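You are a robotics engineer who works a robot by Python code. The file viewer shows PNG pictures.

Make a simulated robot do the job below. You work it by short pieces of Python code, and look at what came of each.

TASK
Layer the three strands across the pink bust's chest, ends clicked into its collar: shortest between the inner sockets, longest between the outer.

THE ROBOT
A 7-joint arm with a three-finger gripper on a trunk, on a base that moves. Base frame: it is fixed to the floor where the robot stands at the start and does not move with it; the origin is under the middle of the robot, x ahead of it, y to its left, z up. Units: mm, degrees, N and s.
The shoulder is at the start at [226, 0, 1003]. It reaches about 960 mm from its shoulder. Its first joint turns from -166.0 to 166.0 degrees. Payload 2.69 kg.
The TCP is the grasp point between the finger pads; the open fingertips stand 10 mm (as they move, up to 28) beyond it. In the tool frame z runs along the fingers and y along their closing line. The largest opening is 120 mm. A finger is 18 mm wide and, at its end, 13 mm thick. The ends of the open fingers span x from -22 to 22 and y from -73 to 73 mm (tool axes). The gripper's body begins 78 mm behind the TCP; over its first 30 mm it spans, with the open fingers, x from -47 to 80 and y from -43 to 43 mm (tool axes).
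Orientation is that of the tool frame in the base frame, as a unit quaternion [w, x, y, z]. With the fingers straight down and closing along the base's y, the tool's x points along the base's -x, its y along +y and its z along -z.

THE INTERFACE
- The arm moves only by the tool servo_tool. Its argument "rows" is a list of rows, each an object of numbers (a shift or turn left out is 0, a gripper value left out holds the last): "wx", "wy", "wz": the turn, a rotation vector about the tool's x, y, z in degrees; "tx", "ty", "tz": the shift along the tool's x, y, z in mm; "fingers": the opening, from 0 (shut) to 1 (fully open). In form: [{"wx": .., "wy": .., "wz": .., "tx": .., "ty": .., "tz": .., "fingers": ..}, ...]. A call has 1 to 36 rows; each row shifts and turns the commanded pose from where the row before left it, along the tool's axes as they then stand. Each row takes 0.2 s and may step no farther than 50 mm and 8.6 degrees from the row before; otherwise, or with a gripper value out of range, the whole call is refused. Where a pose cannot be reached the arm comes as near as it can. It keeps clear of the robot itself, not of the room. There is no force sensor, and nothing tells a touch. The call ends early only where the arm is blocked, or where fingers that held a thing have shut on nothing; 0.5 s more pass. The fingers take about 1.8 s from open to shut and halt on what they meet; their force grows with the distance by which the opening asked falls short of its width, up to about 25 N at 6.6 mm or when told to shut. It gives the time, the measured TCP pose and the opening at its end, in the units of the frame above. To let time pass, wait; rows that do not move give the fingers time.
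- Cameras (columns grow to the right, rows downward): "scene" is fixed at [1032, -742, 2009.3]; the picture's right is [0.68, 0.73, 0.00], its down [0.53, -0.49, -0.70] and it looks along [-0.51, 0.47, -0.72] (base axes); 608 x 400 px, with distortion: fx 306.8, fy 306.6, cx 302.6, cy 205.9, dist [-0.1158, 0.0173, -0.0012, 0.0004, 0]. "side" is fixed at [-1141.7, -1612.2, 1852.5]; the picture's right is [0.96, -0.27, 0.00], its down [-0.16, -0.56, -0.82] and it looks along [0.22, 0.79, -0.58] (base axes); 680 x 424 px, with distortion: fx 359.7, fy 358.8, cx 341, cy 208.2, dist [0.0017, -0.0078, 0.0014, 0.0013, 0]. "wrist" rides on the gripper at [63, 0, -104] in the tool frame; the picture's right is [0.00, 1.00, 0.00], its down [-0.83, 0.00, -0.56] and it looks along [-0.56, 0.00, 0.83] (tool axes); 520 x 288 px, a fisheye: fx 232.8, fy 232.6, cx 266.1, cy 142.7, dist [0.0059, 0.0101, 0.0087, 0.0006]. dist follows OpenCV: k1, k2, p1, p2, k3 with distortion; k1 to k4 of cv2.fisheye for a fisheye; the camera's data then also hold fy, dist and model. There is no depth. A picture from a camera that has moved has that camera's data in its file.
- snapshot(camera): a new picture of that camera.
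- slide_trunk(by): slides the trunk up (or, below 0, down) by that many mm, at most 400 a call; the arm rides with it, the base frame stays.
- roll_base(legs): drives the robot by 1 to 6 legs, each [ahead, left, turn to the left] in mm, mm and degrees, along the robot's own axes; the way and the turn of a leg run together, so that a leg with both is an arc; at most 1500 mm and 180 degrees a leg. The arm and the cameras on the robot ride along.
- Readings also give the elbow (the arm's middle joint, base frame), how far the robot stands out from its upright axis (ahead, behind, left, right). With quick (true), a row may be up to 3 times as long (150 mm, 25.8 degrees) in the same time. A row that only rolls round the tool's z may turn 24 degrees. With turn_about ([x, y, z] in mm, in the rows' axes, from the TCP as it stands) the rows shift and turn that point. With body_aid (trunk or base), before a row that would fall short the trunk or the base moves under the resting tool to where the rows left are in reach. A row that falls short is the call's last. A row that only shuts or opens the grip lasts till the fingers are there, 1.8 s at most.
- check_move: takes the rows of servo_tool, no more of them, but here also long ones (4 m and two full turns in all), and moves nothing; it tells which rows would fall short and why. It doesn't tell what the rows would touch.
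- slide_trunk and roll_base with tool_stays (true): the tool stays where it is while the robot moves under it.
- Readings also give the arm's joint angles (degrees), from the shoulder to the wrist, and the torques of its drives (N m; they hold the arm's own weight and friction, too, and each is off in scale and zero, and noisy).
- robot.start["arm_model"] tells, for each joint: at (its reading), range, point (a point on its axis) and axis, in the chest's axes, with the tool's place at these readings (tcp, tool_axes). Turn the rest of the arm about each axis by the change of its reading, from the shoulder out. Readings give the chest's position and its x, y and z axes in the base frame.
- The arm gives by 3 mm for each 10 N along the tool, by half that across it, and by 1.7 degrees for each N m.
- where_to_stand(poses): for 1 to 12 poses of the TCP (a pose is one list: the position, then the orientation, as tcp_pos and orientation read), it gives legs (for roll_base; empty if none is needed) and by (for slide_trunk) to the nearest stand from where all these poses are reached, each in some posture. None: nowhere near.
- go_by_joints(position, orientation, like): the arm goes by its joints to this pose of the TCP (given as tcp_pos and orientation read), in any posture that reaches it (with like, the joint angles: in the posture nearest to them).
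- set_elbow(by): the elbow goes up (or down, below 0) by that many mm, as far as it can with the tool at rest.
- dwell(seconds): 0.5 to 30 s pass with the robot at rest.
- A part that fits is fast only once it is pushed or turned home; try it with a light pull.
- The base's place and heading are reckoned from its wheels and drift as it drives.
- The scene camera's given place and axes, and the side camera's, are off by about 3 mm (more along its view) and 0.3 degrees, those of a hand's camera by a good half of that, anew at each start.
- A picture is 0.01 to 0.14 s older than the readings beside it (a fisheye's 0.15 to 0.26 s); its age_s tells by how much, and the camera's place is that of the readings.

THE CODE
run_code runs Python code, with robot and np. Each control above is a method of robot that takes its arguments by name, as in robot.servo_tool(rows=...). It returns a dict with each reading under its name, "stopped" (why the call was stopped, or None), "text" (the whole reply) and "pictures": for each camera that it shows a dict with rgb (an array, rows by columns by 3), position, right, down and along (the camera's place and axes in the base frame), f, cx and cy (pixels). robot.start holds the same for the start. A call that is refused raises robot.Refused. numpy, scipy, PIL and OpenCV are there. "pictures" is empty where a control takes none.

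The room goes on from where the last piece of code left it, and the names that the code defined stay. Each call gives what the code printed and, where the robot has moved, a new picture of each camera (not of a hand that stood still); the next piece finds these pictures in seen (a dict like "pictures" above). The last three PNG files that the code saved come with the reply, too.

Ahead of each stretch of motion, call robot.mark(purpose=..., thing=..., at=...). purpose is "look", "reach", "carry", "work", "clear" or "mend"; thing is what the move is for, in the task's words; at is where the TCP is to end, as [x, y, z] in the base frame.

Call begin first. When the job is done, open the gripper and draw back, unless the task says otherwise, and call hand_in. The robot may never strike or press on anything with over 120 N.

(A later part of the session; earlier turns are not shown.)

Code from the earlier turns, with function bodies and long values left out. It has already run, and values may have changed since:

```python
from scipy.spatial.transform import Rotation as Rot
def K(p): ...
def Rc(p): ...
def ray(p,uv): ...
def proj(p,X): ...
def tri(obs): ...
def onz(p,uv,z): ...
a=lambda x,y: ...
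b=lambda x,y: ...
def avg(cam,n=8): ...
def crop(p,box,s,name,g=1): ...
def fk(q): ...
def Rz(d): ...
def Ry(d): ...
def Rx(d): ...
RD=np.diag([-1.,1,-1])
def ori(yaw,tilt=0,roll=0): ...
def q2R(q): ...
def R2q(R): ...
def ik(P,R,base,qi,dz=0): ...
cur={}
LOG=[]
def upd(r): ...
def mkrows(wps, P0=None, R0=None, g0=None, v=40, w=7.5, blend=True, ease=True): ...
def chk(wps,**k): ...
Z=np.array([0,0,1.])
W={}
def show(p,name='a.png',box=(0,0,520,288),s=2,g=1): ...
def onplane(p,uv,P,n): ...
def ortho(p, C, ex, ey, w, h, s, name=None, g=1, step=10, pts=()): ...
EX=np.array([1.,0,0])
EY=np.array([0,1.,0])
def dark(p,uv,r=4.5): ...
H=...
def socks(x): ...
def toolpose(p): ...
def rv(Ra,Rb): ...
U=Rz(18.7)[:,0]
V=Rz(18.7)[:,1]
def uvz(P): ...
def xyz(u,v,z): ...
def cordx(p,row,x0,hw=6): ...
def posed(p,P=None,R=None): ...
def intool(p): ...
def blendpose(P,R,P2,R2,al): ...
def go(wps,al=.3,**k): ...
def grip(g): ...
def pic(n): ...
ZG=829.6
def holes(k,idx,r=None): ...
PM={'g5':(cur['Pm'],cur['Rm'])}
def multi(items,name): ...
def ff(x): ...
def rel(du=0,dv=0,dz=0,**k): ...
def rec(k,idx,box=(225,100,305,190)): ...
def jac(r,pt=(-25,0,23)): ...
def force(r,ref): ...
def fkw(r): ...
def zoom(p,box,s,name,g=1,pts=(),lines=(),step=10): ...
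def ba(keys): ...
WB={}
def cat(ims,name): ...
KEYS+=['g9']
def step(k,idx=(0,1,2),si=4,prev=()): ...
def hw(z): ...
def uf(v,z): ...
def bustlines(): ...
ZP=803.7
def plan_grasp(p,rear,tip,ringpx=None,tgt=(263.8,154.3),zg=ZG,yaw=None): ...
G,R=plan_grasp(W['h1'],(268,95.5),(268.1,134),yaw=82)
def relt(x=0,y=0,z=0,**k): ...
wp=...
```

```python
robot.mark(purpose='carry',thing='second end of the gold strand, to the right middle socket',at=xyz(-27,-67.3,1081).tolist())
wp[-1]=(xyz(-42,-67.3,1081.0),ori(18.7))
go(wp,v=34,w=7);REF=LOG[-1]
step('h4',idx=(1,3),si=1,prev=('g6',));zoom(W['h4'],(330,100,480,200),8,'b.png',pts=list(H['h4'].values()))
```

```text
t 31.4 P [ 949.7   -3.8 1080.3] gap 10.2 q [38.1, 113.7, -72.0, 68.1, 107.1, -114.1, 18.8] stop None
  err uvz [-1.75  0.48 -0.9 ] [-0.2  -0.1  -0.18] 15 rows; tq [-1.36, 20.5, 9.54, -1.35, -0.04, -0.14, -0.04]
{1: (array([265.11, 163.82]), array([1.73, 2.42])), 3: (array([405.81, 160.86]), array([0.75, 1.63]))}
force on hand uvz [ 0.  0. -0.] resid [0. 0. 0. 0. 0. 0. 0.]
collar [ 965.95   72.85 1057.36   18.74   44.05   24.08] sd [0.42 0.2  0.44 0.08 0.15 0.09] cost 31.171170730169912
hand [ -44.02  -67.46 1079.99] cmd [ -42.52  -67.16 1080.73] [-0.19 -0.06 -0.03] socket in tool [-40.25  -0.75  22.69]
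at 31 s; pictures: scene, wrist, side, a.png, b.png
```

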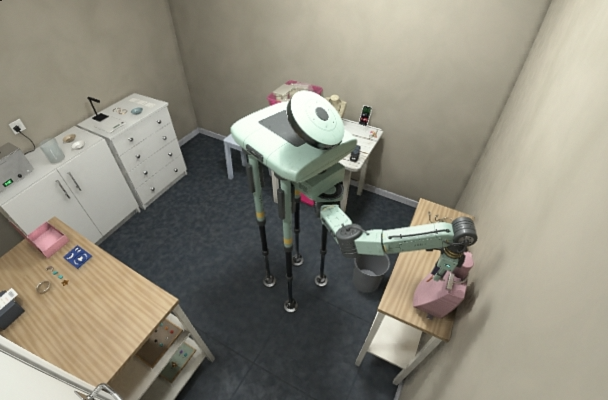

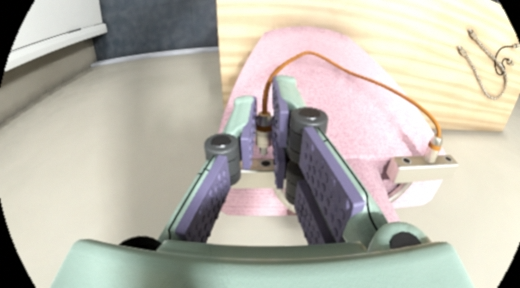

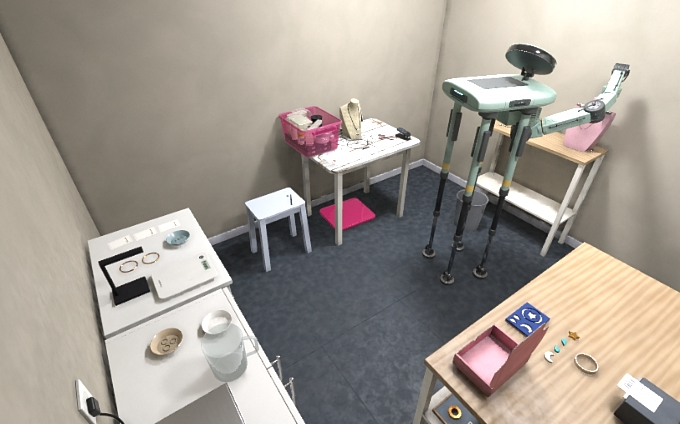

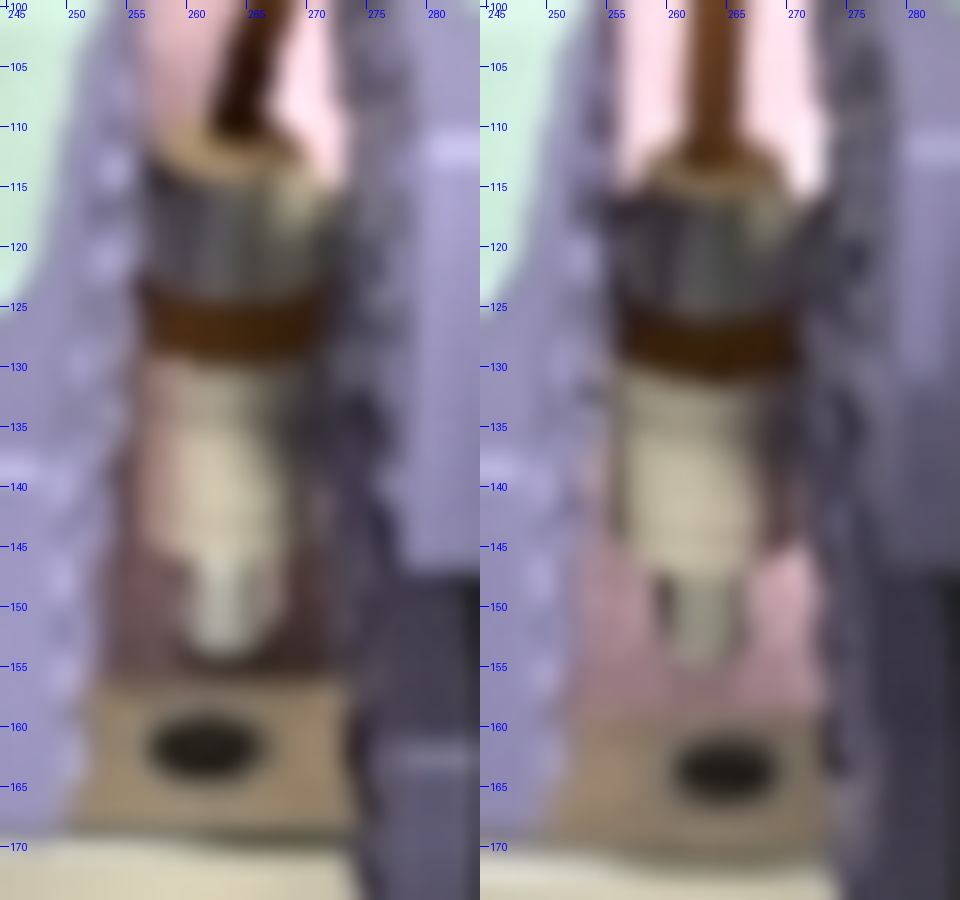

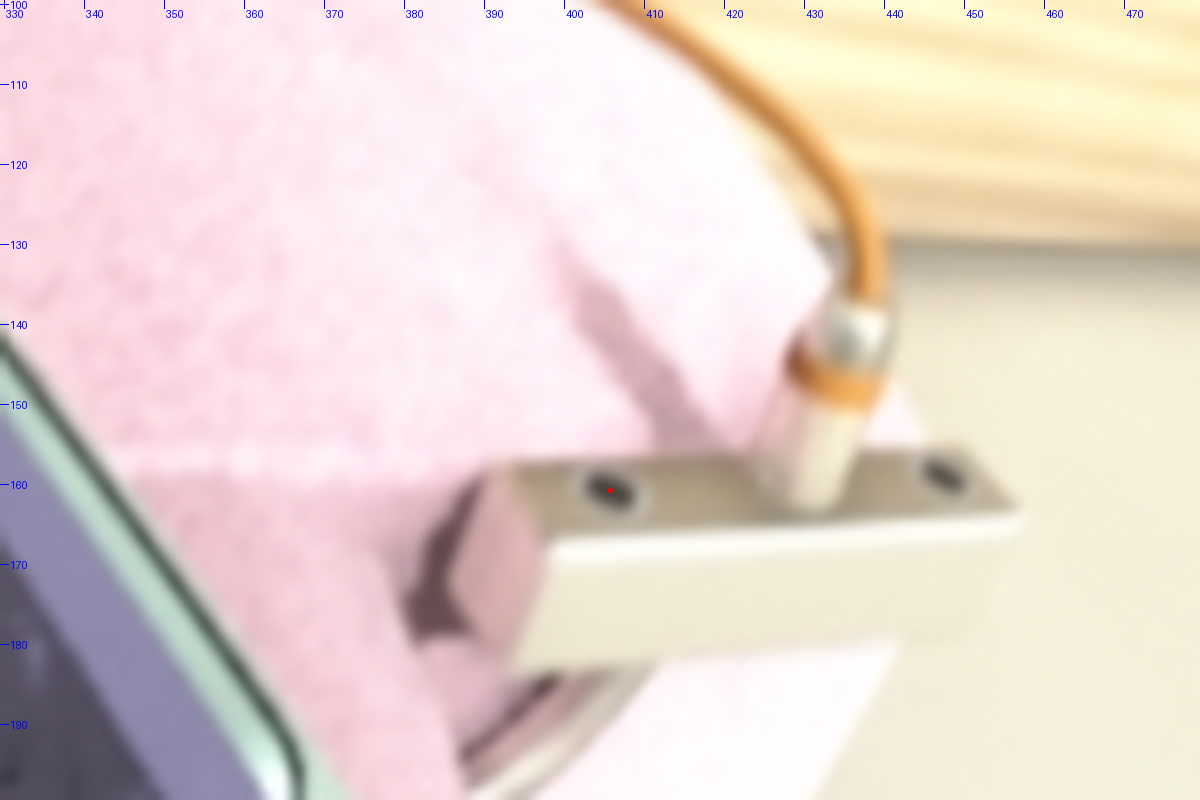

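```python
holes('h4',[1,3,5]);CX=ba(KEYS)[0].copy()
def sit(k,i): return WB[k]['R'].T@(socks(CX)[i]-WB[k]['P'])
for k in KEYS[2:-1]: print(k,sit(k,4))
print('h4',sit('h4',1))
ortho(WB['h4'],socks(CX)[4]-10*U,U,-Z,60,40,14,'a.png',1.5,5)
chk([(cur['P']+22*U+Z,cur['R'])],v=4)
```

```text
{1: (array([265.11, 163.82]), array([1.73, 2.42])), 3: (array([405.81, 160.86]), array([0.75, 1.63])), 5: (array([447.48, 159.16]), array([0.29, 1.44]))}
collar [ 965.94   72.86 1057.36   18.73   44.06   24.07] sd [0.42 0.19 0.44 0.08 0.15 0.09] cost 31.22253174790965
g5 [-48.43  -1.88  18.48]
g6 [-35.33  -2.95  18.76]
g7 [-27.11  -2.33  21.9 ]
g8 [-25.11  -2.4   20.05]
g9 [-22.69  -2.2   21.25]
g10 [-21.9   -1.69  22.15]
g11 [-21.83  -1.82  22.2 ]
h4 [-40.27  -0.75  22.71]
8 every row is in reach
at 32 s; pictures: scene, wrist, side, a.png
```

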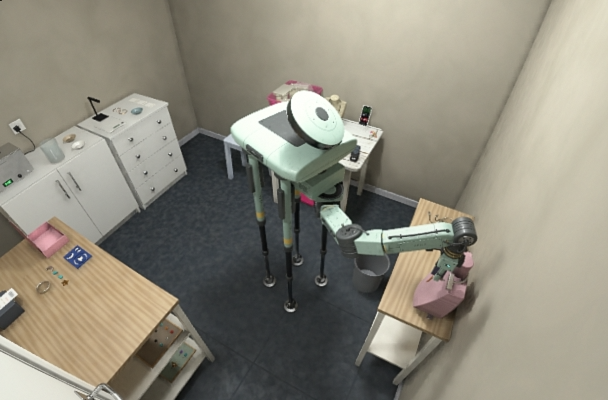

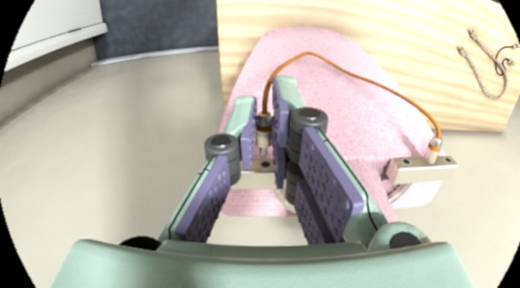

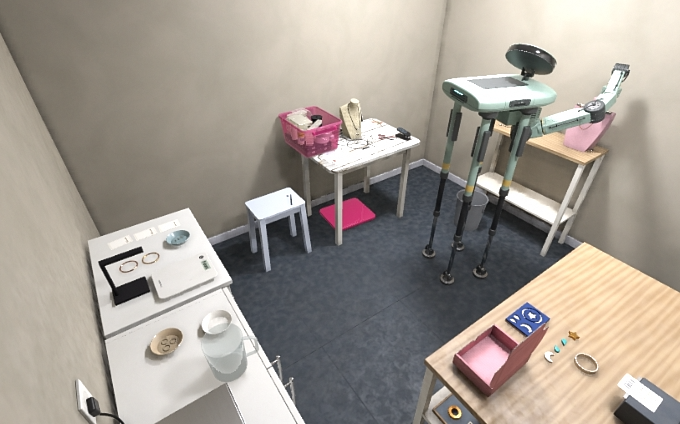

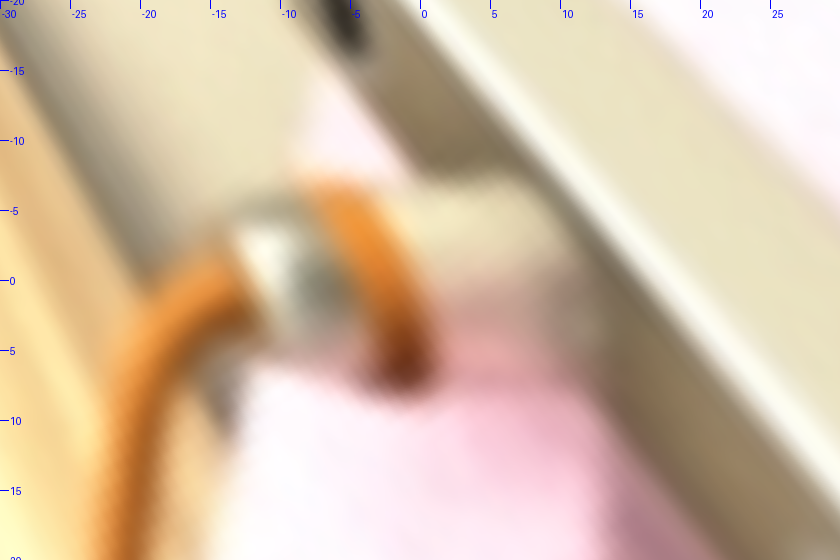

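```python
robot.mark(purpose='work',thing='press the gold end into the right middle socket and try it',at=xyz(-27,-66,1081).tolist())
P=cur['P']+1.4*V+.8*Z
go([(P+4*U,cur['R']),(P+22*U,cur['R'])],al=0,v=4)
step('h5',idx=(3,5),si=1,prev=('g10',))
```

```text
t 34.0 P [ 967.     3.3 1081.7] gap 10.2 q [33.5, 113.7, -73.7, 61.6, 105.2, -115.2, 15.9] stop None
  err uvz [-5.14 -0.21 -0.35] [-0.16  0.67 -0.32] 8 rows; tq [-3.9, 20.16, 8.48, -2.04, -1.43, 3.42, -0.01]
{3: (array([418.52, 137.22]), array([5.38, 1.98])), 5: (array([455.7 , 127.28]), array([-0.45, -8.69]))}
force on hand uvz [-14.93   1.3    1.48] resid [-0.61  0.93 -0.83  0.5  -0.11 -0.02 -0.01]
collar [ 963.56   73.57 1059.56   19.26   43.57   23.53] sd [0.35 0.18 0.38 0.08 0.14 0.08] cost 737.8127180201789
hand [ -25.01  -69.09 1081.46] cmd [ -20.52  -65.76 1081.53] [-1.91  0.65  1.59] socket in tool [-20.     3.29  21.8 ]
at 34 s; pictures: scene, wrist, side, a.png
```

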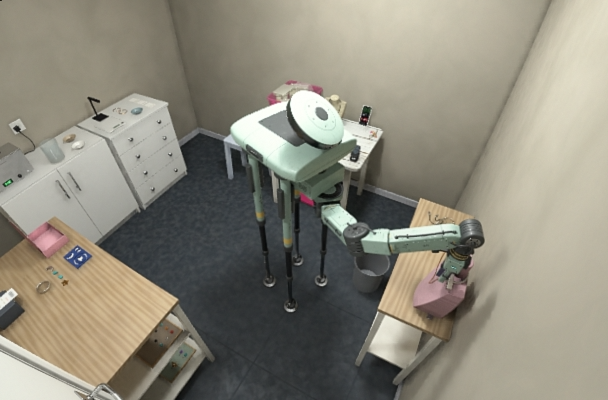

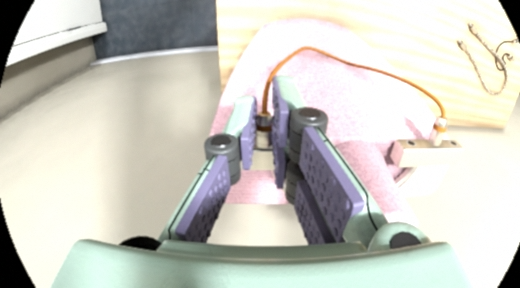

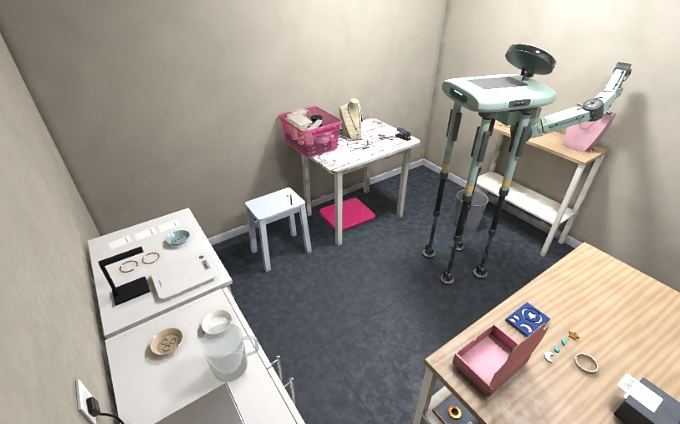

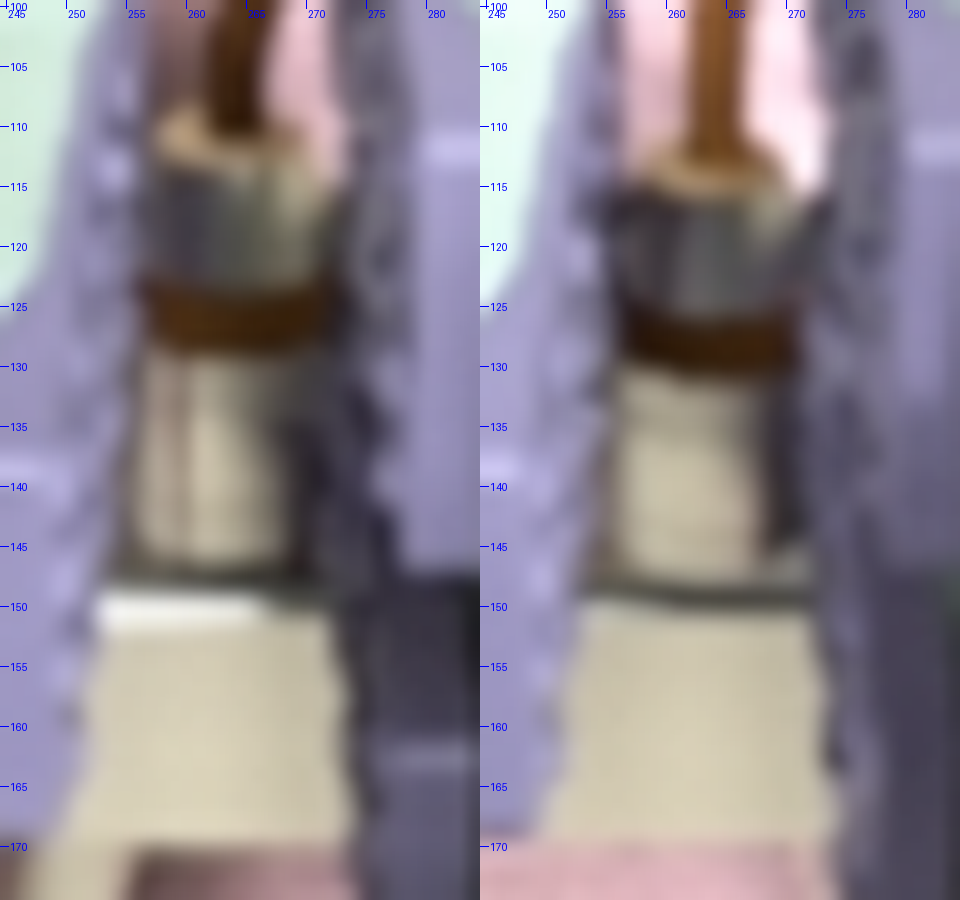

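```python
KEYS.remove('h5');ba(KEYS)
def holes(k,idx,r=None):
    p=posed(W[k],cur['Pm'],cur['Rm']);H[k]={}
    for i in idx: H[k][i]=dark(p,proj(p,socks(CX)[i]),r or (6 if abs(proj(p,socks(CX)[i])[0]-264)<80 else 4.5))
    print({i:(H[k][i],H[k][i]-proj(p,socks(CX)[i])) for i in idx})
rel(-7.3,0,0,v=4)
step('h6',idx=(3,5),si=1,prev=('h5',))
cat([ortho(WB[k],(760,470,803),EY,EX,260,200,3,None,2,20) for k in ('c2','g6')],'b.png')
cat([zoom(W[k],(440,20,500,100),9,None,2) for k in ('g5','g6','g11')],'c.png')
```

```text
collar [ 965.94   72.86 1057.36   18.73   44.06   24.07] sd [0.42 0.19 0.44 0.08 0.15 0.09] cost 31.222531747936742
t 34.7 P [ 966.7    3.5 1081.8] gap 10.2 q [35.1, 114.3, -74.0, 63.5, 106.4, -113.6, 16.6] stop None
  err uvz [ 1.48 -0.12 -0.07] [-0.19 -0.37 -0.23] 2 rows; tq [-0.86, 20.57, 7.82, -0.89, 0.15, -0.94, -0.07]
{3: (array([411.44, 142.02]), array([1.11, 0.32])), 5: (array([453.99, 142.24]), array([1.07, 0.37]))}
force on hand uvz [3.05 0.16 2.  ] resid [-0.14  0.94 -0.94  0.12  0.01  0.02 -0.03]
collar [ 965.72   72.93 1057.63   18.74   44.     24.03] sd [0.36 0.18 0.39 0.08 0.14 0.08] cost 32.23685885651449
hand [ -26.3   -66.22 1081.1 ] cmd [ -27.82  -65.76 1081.53] [-0.09 -0.36 -0.22] socket in tool [-22.21  -1.76  23.61]
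at 35 s; pictures: scene, wrist, side, a.png, b.png, c.png
```

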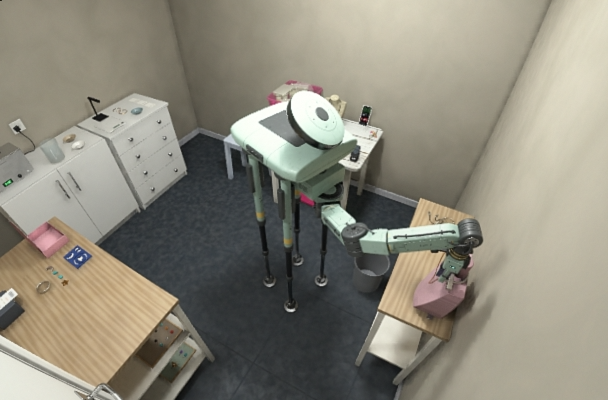

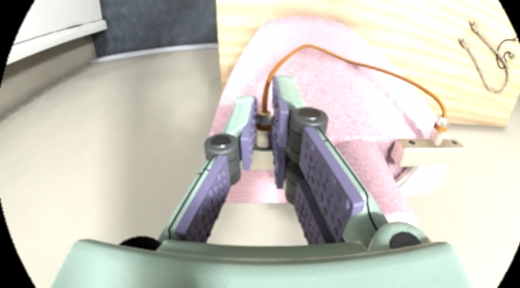

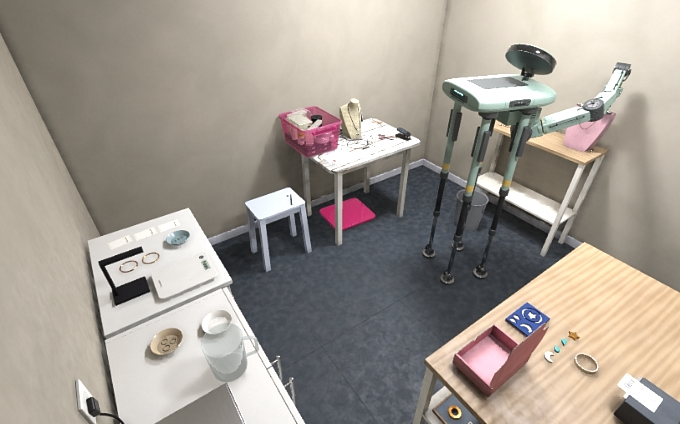

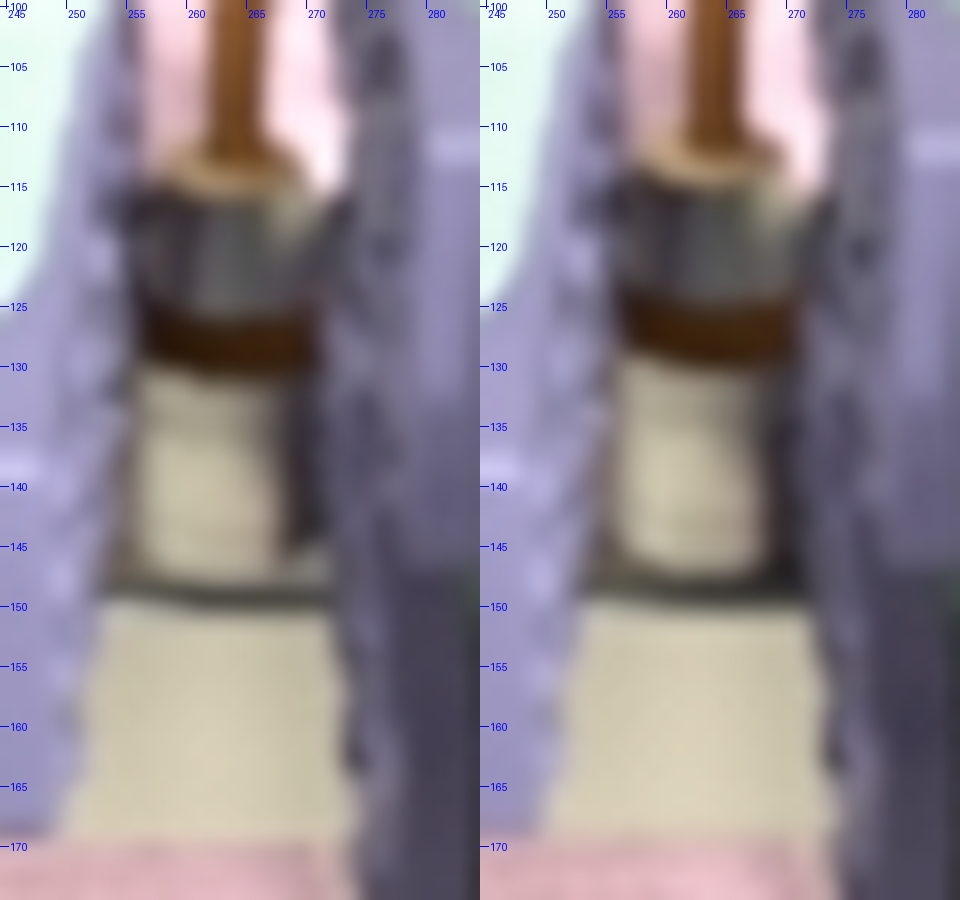

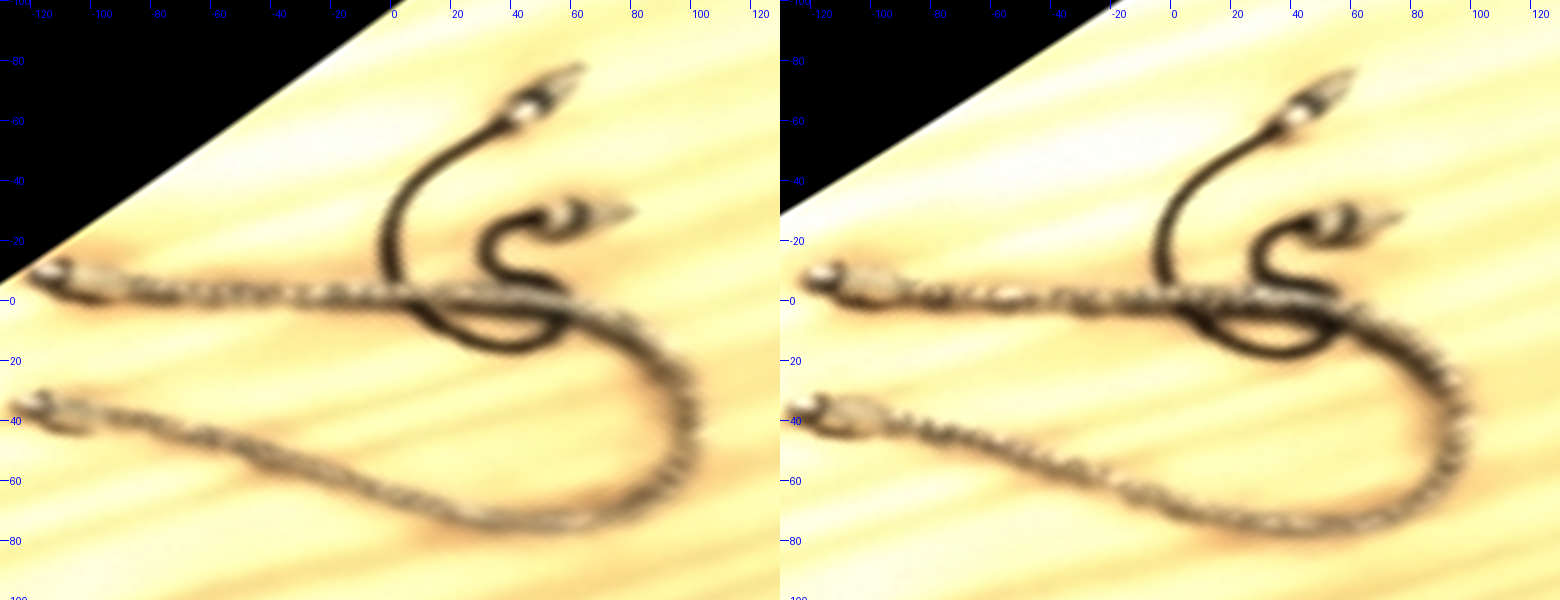

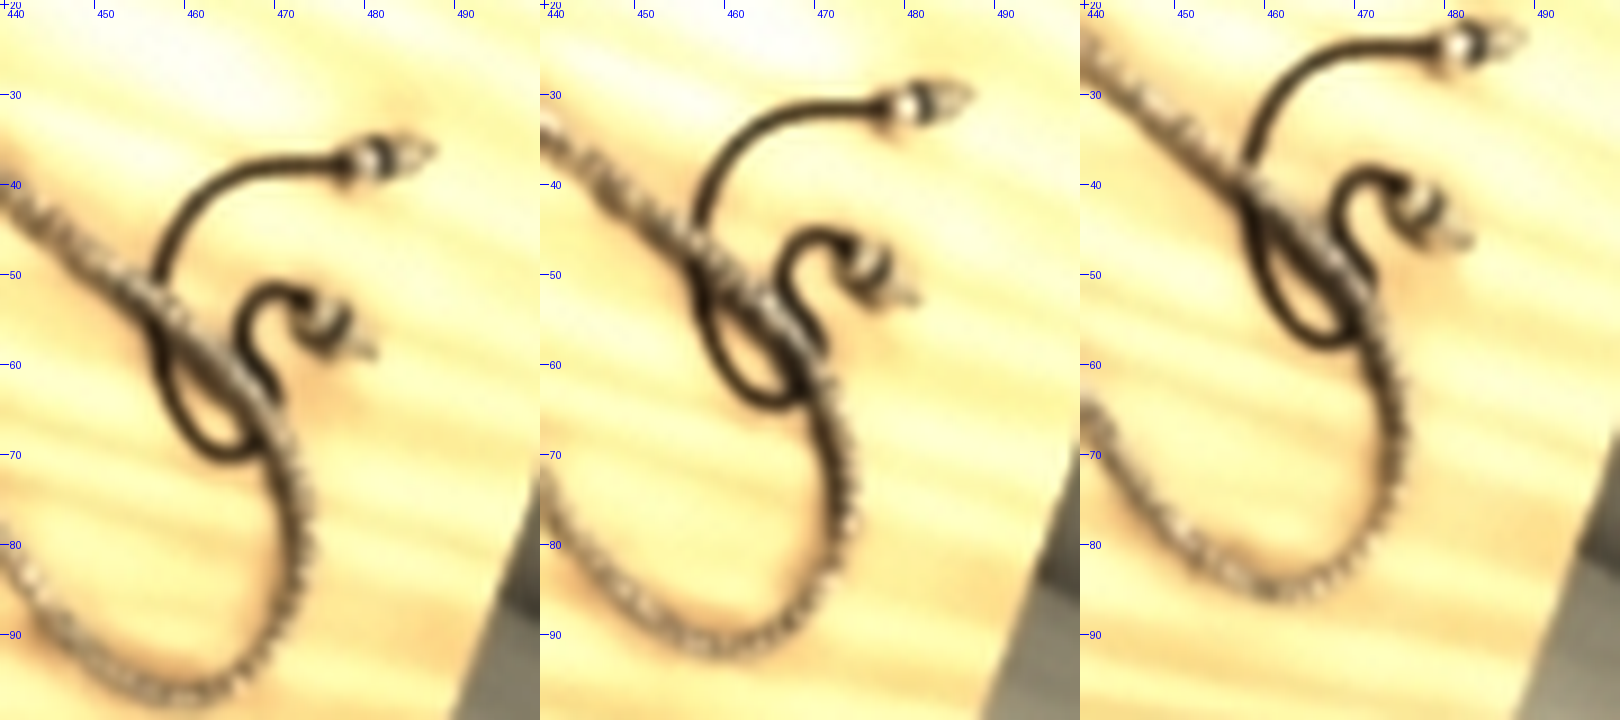

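```python
rel(-1.3,0,0)
step('h7',idx=(3,5),si=1,prev=('h6',))
BASE=(167.7,-1,0)
for P in [(799,376,830),(756,380,830)]:
  for dz in (0,-80):
    for yaw in (-99,-92,-85):
        q,e,el=ik(P,ori(yaw),BASE,np.array([0,120,-120,90,120,-60,170.]),dz);print(P,dz,yaw,q.round(),round(e,1),el.round())
  chk([(xyz(-35,-66,1105),ori(18.7)),(xyz(-100,100,1100),ori(-20)),(xyz(-90,280,1000),ori(-70)),(P,ori(-99))])
```

```text
t 35.1 P [ 966.6    3.5 1081.8] gap 10.2 q [35.2, 114.3, -73.9, 63.7, 106.4, -113.5, 16.7] stop None
  err uvz [ 2.68 -0.09 -0.07] [-0.19 -0.4  -0.13] 1 rows; tq [-0.44, 20.85, 8.61, -0.57, 0.46, -1.62, -0.04]
{3: (array([411.27, 142.09]), array([0.87, 0.51])), 5: (array([453.84, 142.34]), array([0.81, 0.67]))}
force on hand uvz [ 6.07 -0.32  0.87] resid [ 0.01  0.56 -0.51  0.2   0.    0.02  0.01]
collar [ 965.66   72.96 1057.73   18.73   43.98   24.02] sd [0.32 0.18 0.36 0.08 0.14 0.07] cost 32.90570166685803
hand [ -26.54  -66.05 1081.17] cmd [ -29.12  -65.76 1081.53] [-0.1  -0.38 -0.17] socket in tool [-22.39  -1.84  23.59]
(799, 376, 830) 0 -99 [  -5.  124. -120.   88.  130.  -67.  172.] 13.6 [ 699.   57. 1188.]
(799, 376, 830) 0 -92 [  -2.  121. -114.   91.  123.  -69.  172.] 0.0 [ 710.   43. 1174.]
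(799, 376, 830) 0 -85 [  2. 107. -98.  91. 107. -83. 171.] 0.0 [ 742.   21. 1102.]
(799, 376, 830) -80 -99 [  -1.  124. -108.   84.  128.  -79.  172.] 17.4 [ 699.   39. 1114.]
(799, 376, 830) -80 -92 [   1.  121. -102.   87.  122.  -81.  172.] 0.0 [ 707.   28. 1102.]
(799, 376, 830) -80 -85 [  2. 110. -90.  87. 110. -91. 170.] 0.0 [ 734.   21. 1046.]
19 would fall short: row 18, 19 (row 18: joint 2, 7 at its end (1 is at the shoulder); short by 9.0 mm and 2.0 degrees; another posture of the arm reaches the last pose; with body_aid the robot looks for a place from which the rows are in reach)
(756, 380, 830) 0 -99 [  -5.  124. -119.   91.  132.  -67.  172.] 35.9 [ 699.   58. 1189.]
(756, 380, 830) 0 -92 [  -3.  124. -116.   95.  127.  -67.  172.] 15.6 [ 699.   50. 1190.]
(756, 380, 830) 0 -85 [  -1.  121. -110.   97.  121.  -69.  172.] 0.0 [ 708.   40. 1178.]
(756, 380, 830) -80 -99 [  -1.  124. -106.   87.  130.  -79.  172.] 40.9 [ 698.   38. 1115.]
(756, 380, 830) -80 -92 [   1.  124. -103.   91.  126.  -79.  172.] 17.8 [ 698.   31. 1116.]
(756, 380, 830) -80 -85 [  2. 121. -98.  94. 121. -81. 172.] 0.0 [ 707.   24. 1103.]
19 would fall short: row 17, 18, 19 (row 17: joint 2, 7 at its end (1 is at the shoulder); short by 21.0 mm and 3.0 degrees; another posture of the arm reaches the last pose; with body_aid the robot looks for a place from which the rows are in reach)
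at 35 s; pictures: scene, wrist, side, a.png
```

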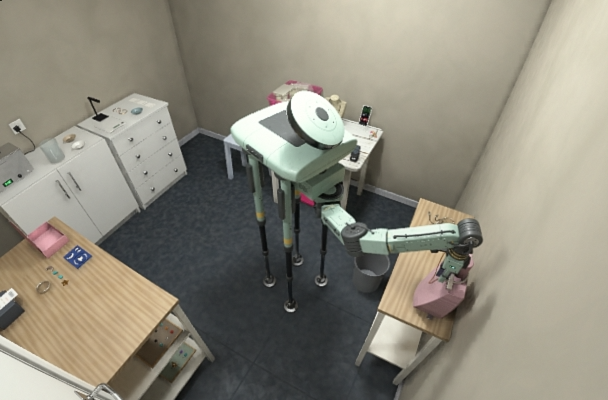

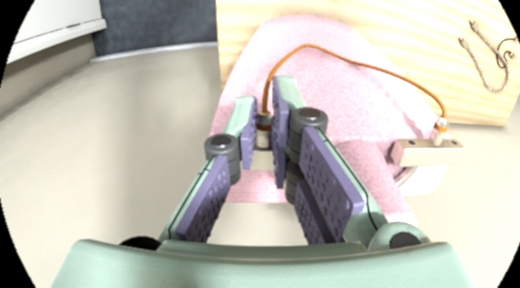

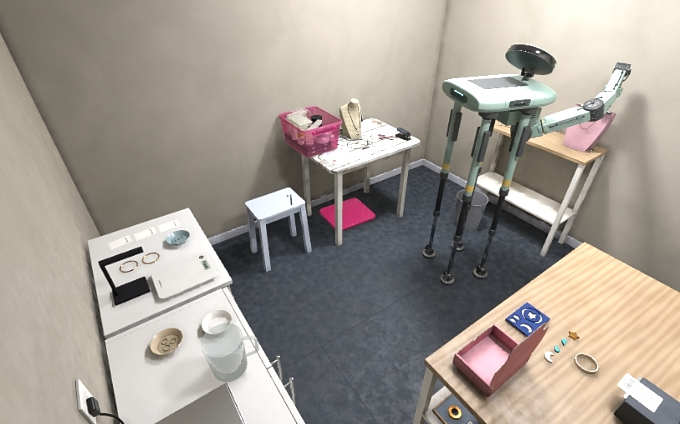

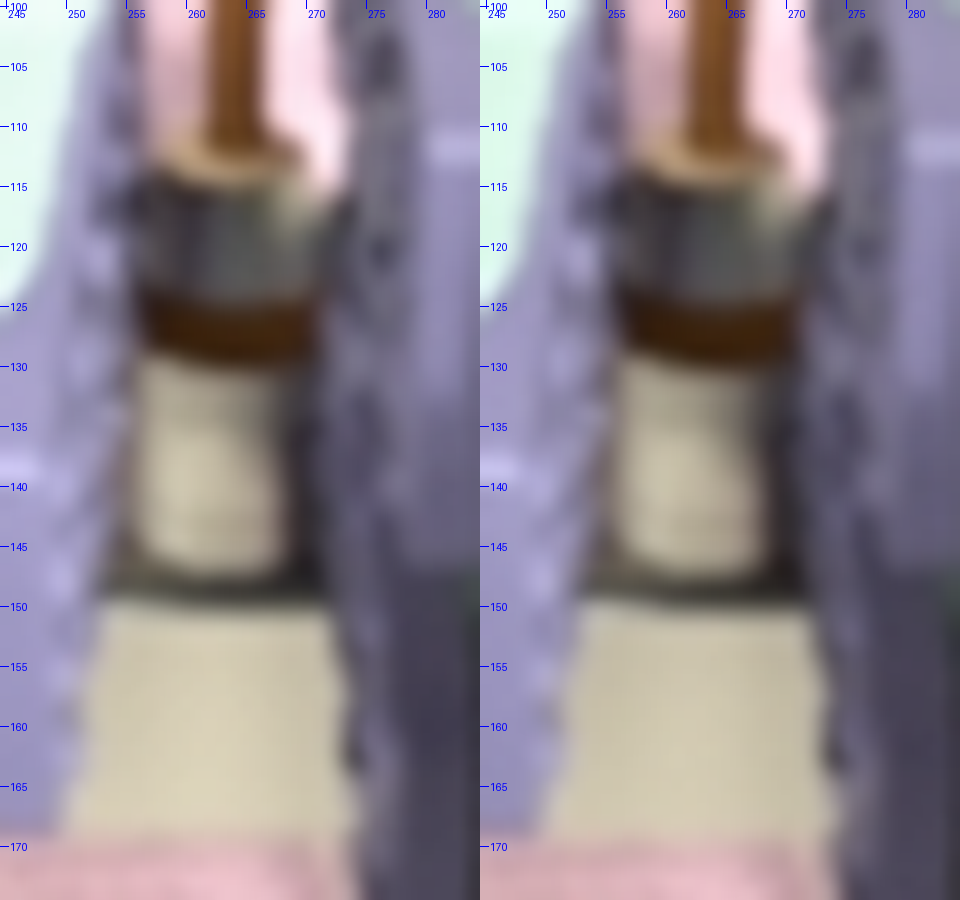

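```python
CX=ba(KEYS)[0].copy()
robot.mark(purpose='clear',thing='second end of the gold strand',at=xyz(-110,60,1095).tolist())
go([(cur['P']+2.5*U,cur['R'],26)],al=0)
go([(xyz(-34,-66,1102),ori(18.7)),(xyz(-110,60,1095),ori(18.7))])
p=pic('h8')
cat([zoom(avg('scene',3),(405,240,480,325),8,None),zoom(avg('side',3),(555,90,625,160),9,None,2)],'a.png');zoom(p,(90,60,330,240),5,'b.png',1.5)
```

```text
collar [ 965.66   72.96 1057.73   18.73   43.98   24.02] sd [0.32 0.18 0.36 0.08 0.14 0.07] cost 32.90570166685803
t 35.9 P [ 965.4    2.6 1079.8] gap 26.4 q [34.6, 114.3, -74.2, 62.8, 106.4, -114.0, 16.4] stop None
  err uvz [-0.31 -0.19 -1.94] [-0.3   0.06 -0.1 ] 1 rows; tq [-2.03, 21.53, 8.6, -1.33, 0.01, -0.27, -0.1]
t 37.8 P [ 845.    94.5 1094.2] gap 26.4 q [39.8, 117.1, -65.8, 88.9, 118.7, -111.8, 41.9] stop None
  err uvz [-2.16 -0.9  -0.44] [ 0.03 -0.13 -0.14] 7 rows; tq [-1.43, 16.45, 9.47, -2.87, -0.04, -0.14, -0.05]
at 38 s; pictures: scene, wrist, side, a.png, b.png
```

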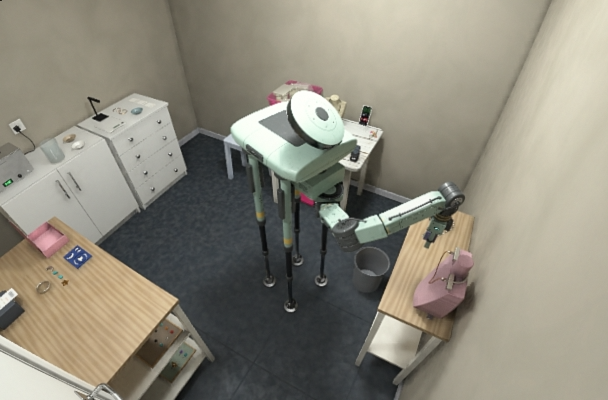

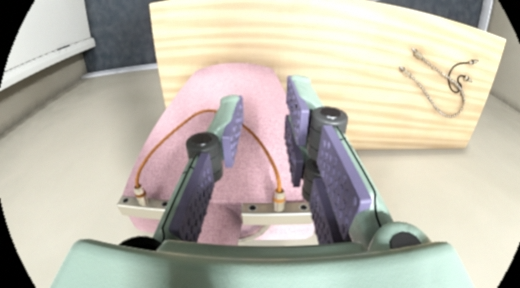

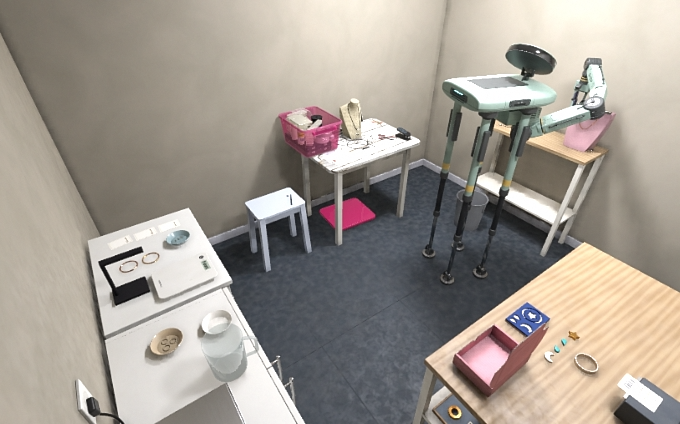

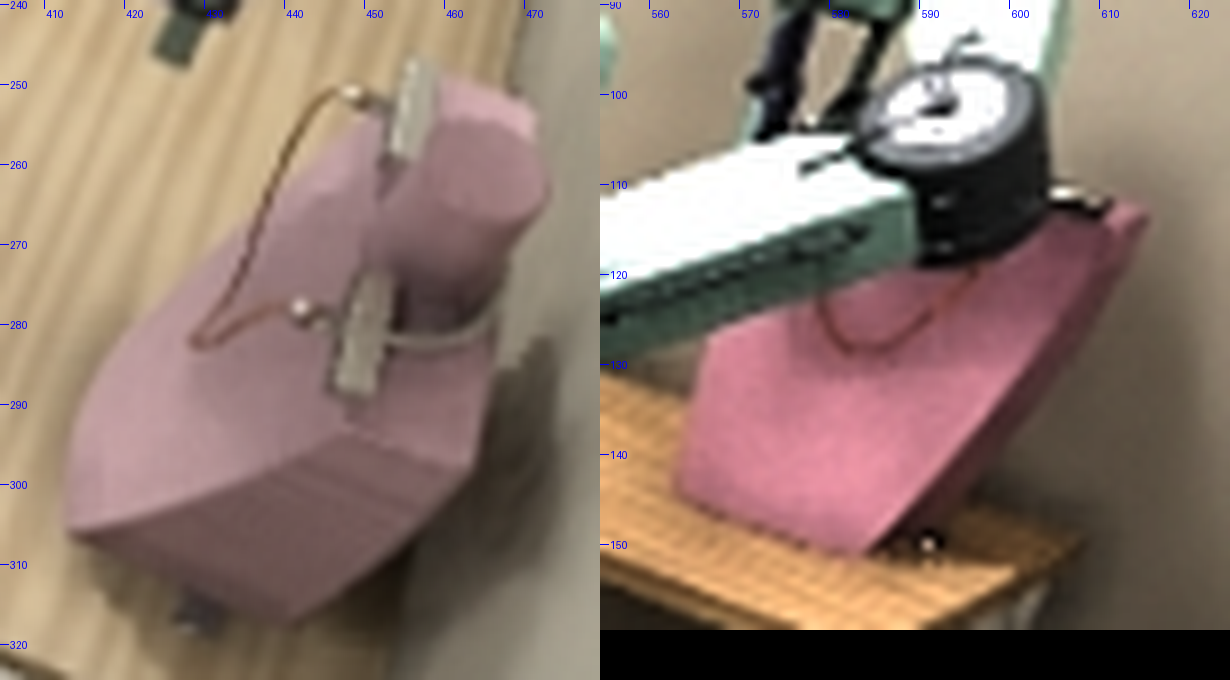

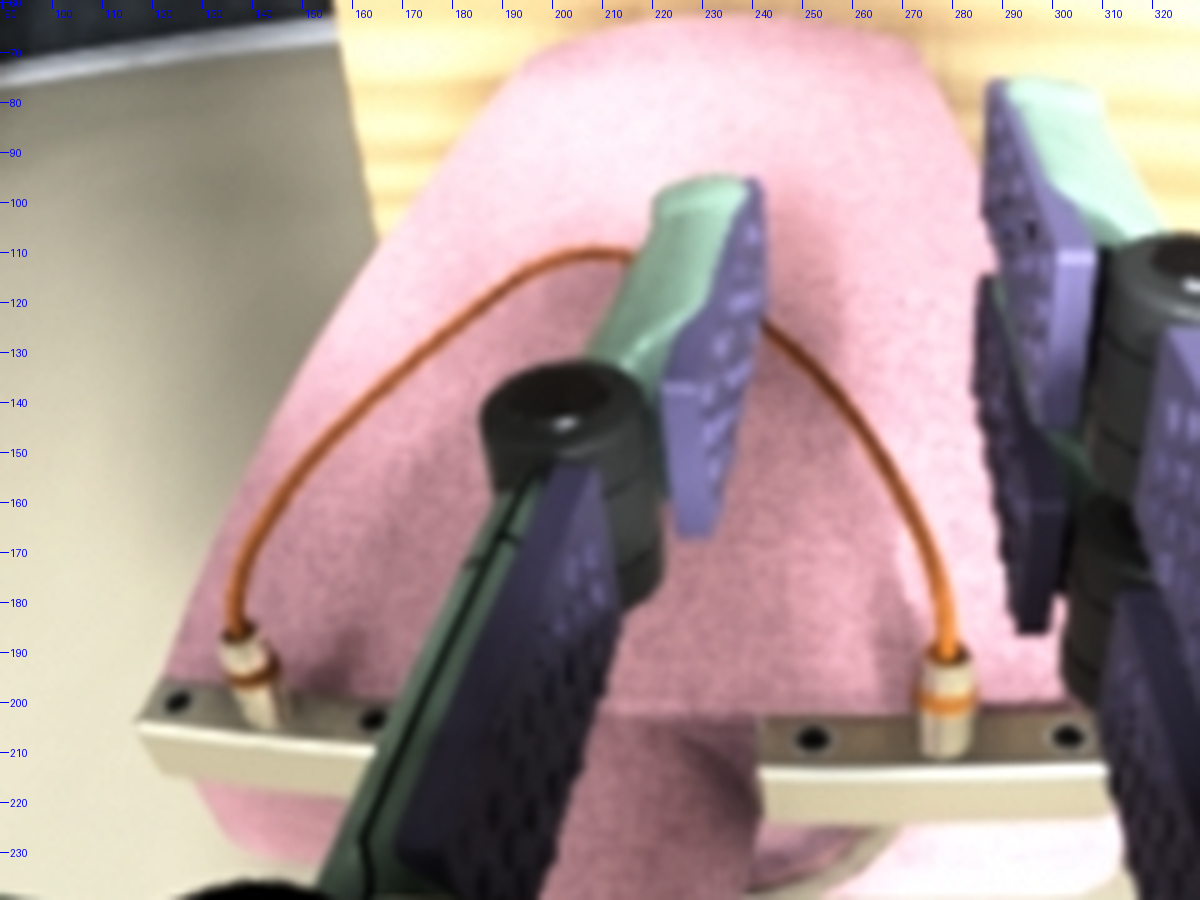

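```python
SOCK=socks(CX);TS=np.array([-22.3,-1.8,23.6])  # socket in the tool frame when an end is seated
def Rins(phi,tilt=0): return Rot.from_rotvec(U*np.radians(phi)).as_matrix()@ori(18.7,tilt)  # phi>0: fingers point to +v
def Pins(i,R,back=0,ts=TS): return SOCK[i]-R@ts-back*U
qn=np.array(LOG[-1]['joint angles'])
for i,phis in [(5,(0,-15,-22,-28)),(0,(0,28)),(2,(0,-15,-20,-25)),(3,(25,))]:
    for ph in phis:
      for dz in (0,30):
        R=Rins(ph);q,e,el=ik(Pins(i,R,-4),R,BASE,qn,dz);print(i,ph,dz,q.round(),round(e,1),el.round())
      chk([(Pins(i,R,15),R),(Pins(i,R,-5),R)])
holes('h8',[0,2,3,5]);PM['h8']=(cur['Pm'],cur['Rm']);KEYS.append('h8');ba(KEYS)
cat([ortho(q,(778,365,ZP),EY,EX,70,90,6,None,1.5,10) for q in (WB['h8'],W['h3'],posed(W['w1'],np.array([518,290.5,999.2]),RD))],'a.png')
```

```text
5 0 0 [  23.  118.  -76.   70.  113. -111.   35.] 0.0 [ 698.  -94. 1176.]
5 0 30 [  25.  115.  -77.   74.  112. -108.   37.] 0.0 [ 701. -105. 1193.]
5 every row is in reach
5 -15 0 [  18.  122.  -83.   71.  106. -115.   36.] 0.0 [ 695.  -59. 1194.]
5 -15 30 [  19.  119.  -83.   75.  105. -113.   39.] 0.0 [ 701.  -69. 1212.]
5 every row is in reach
5 -22 0 [  15.  124.  -88.   72.  104. -115.   36.] 4.6 [ 691.  -45. 1204.]
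5 -22 30 [  16.  121.  -87.   76.  103. -114.   39.] 0.0 [ 700.  -52. 1219.]
6 would fall short: row 5 (row 5: joint 2, 6 at its end (1 is at the shoulder); short by 8.0 mm and 1.0 degrees; another posture of the arm reaches the last pose; with body_aid the robot looks for a place from which the rows are in reach)
5 -28 0 [  14.  124.  -90.   75.  101. -115.   38.] 17.2 [ 692.  -40. 1203.]
5 -28 30 [  13.  123.  -92.   76.  102. -115.   39.] 0.0 [ 696.  -36. 1229.]
7 would fall short: row 5, 6 (row 5: joint 2, 6 at its end (1 is at the shoulder); short by 17.0 mm and 6.0 degrees; another posture of the arm reaches the last pose; with body_aid the robot looks for a place from which the rows are in reach)
0 0 0 [  35.  118.  -81.   59.  110. -111.   11.] 0.0 [ 673. -153. 1175.]
0 0 30 [  37.  116.  -81.   64.  110. -108.   13.] 0.0 [ 672. -168. 1192.]
7 every row is in reach
0 28 0 [  35.  113.  -83.   42.  131. -113.    4.] 0.0 [ 684. -161. 1148.]
0 28 30 [  38.  110.  -82.   49.  130. -109.    5.] 0.0 [ 680. -180. 1162.]
7 every row is in reach
2 0 0 [  33.  118.  -79.   64.  111. -111.   18.] 0.0 [ 677. -145. 1175.]
2 0 30 [  35.  115.  -79.   68.  111. -108.   20.] 0.0 [ 677. -159. 1192.]
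6 every row is in reach
2 -15 0 [  31.  120.  -82.   69.  102. -113.   21.] 0.0 [ 678. -127. 1187.]
2 -15 30 [  32.  118.  -82.   74.  102. -111.   24.] 0.0 [ 680. -139. 1205.]
6 every row is in reach
2 -20 0 [  30.  121.  -83.   71.   99. -114.   22.] 0.0 [ 679. -121. 1190.]
2 -20 30 [  31.  119.  -84.   76.   99. -111.   25.] 0.0 [ 681. -132. 1209.]
6 every row is in reach
2 -25 0 [  28.  122.  -85.   73.   96. -115.   23.] 0.0 [ 680. -114. 1193.]
2 -25 30 [  30.  120.  -86.   77.   96. -112.   26.] 0.0 [ 682. -124. 1213.]
6 every row is in reach
3 25 0 [  34.  110.  -71.   65.  126. -105.   27.] 0.0 [ 690. -161. 1135.]
3 25 30 [  36.  107.  -72.   70.  125. -102.   27.] 0.0 [ 690. -173. 1150.]
6 every row is in reach
{0: (array([125.2 , 199.93]), array([ 0.9 , -1.47])), 2: (array([164.27, 203.5 ]), array([ 1.1 , -1.77])), 3: (array([252.15, 207.35]), array([ 2.11, -2.17])), 5: (array([303.2 , 206.87]), array([ 2.26, -2.35]))}
collar [ 965.79   73.09 1057.29   18.75   44.19   24.09] sd [0.32 0.17 0.34 0.07 0.13 0.07] cost 46.98143174458296
at 38 s; pictures: scene, wrist, side, a.png
```

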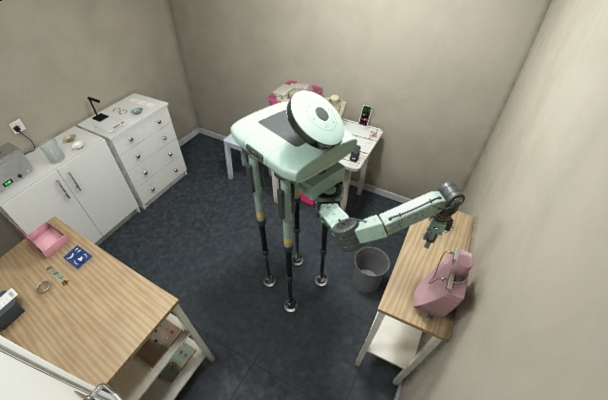

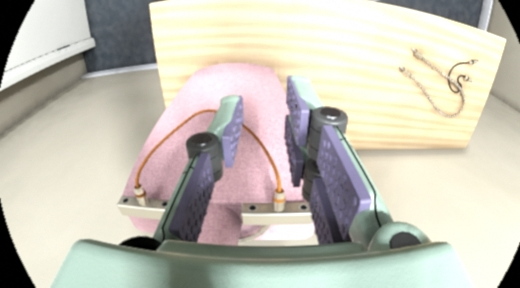

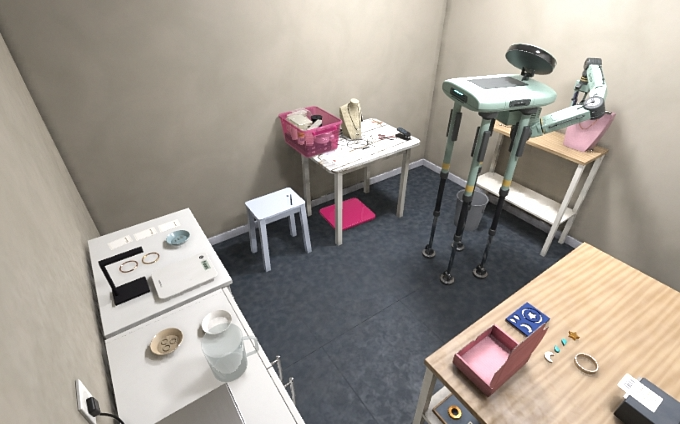

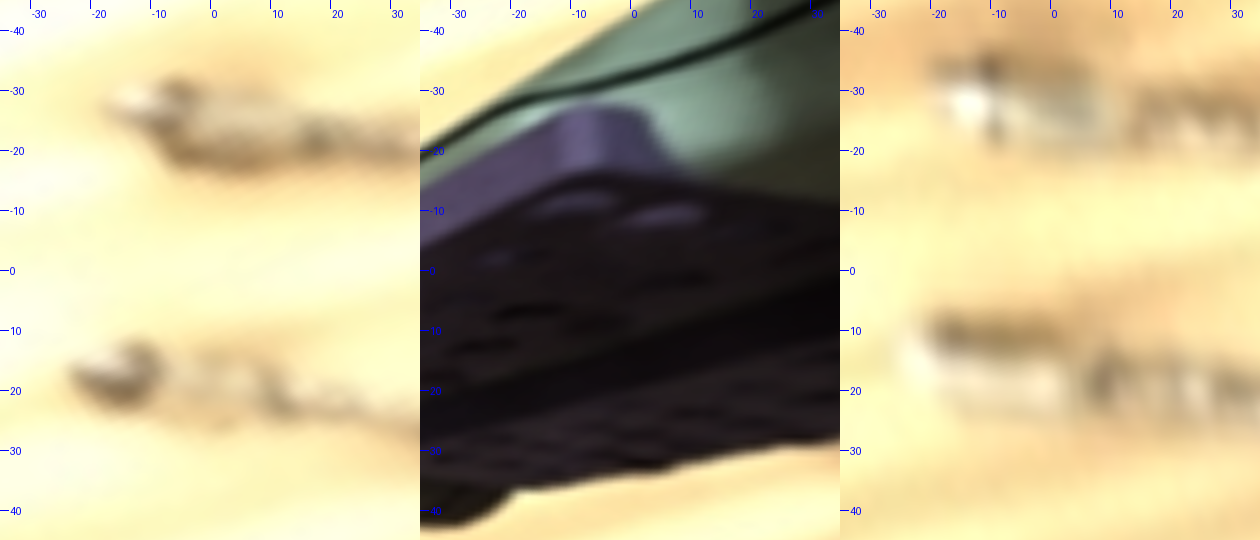

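```python
KEYS.remove('h8')
robot.mark(purpose='reach',thing='first end of the longest (bead) strand',at=[799,375,830])
upd(robot.slide_trunk(by=30))
cur['P'],cur['R']=blendpose(cur['P'],cur['R'],*toolpose(robot.snapshot(camera='wrist')['pictures']['wrist']),.35)
for yaw in (-98,-96,-94,-92):
    print(yaw);chk([(xyz(-90,200,1080),ori(-25)),(xyz(-68,325,930),ori(-80)),((799,375,850),ori(yaw)),((799,375,829),ori(yaw))])
```

```text
t 38.6 P [ 845.1   94.8 1124.6] gap 26.4 q [39.9, 117.4, -66.1, 88.8, 119.1, -111.5, 41.7] stop None
-98
18 would fall short: row 17 (row 17: joint 2, 7 at its end (1 is at the shoulder); short by 12.0 mm and 2.0 degrees; another posture of the arm reaches the last pose; with body_aid the robot looks for a place from which the rows are in reach)
-96
18 every row is in reach
-94
18 every row is in reach
-92
18 every row is in reach
at 39 s; pictures: scene, wrist, side
```

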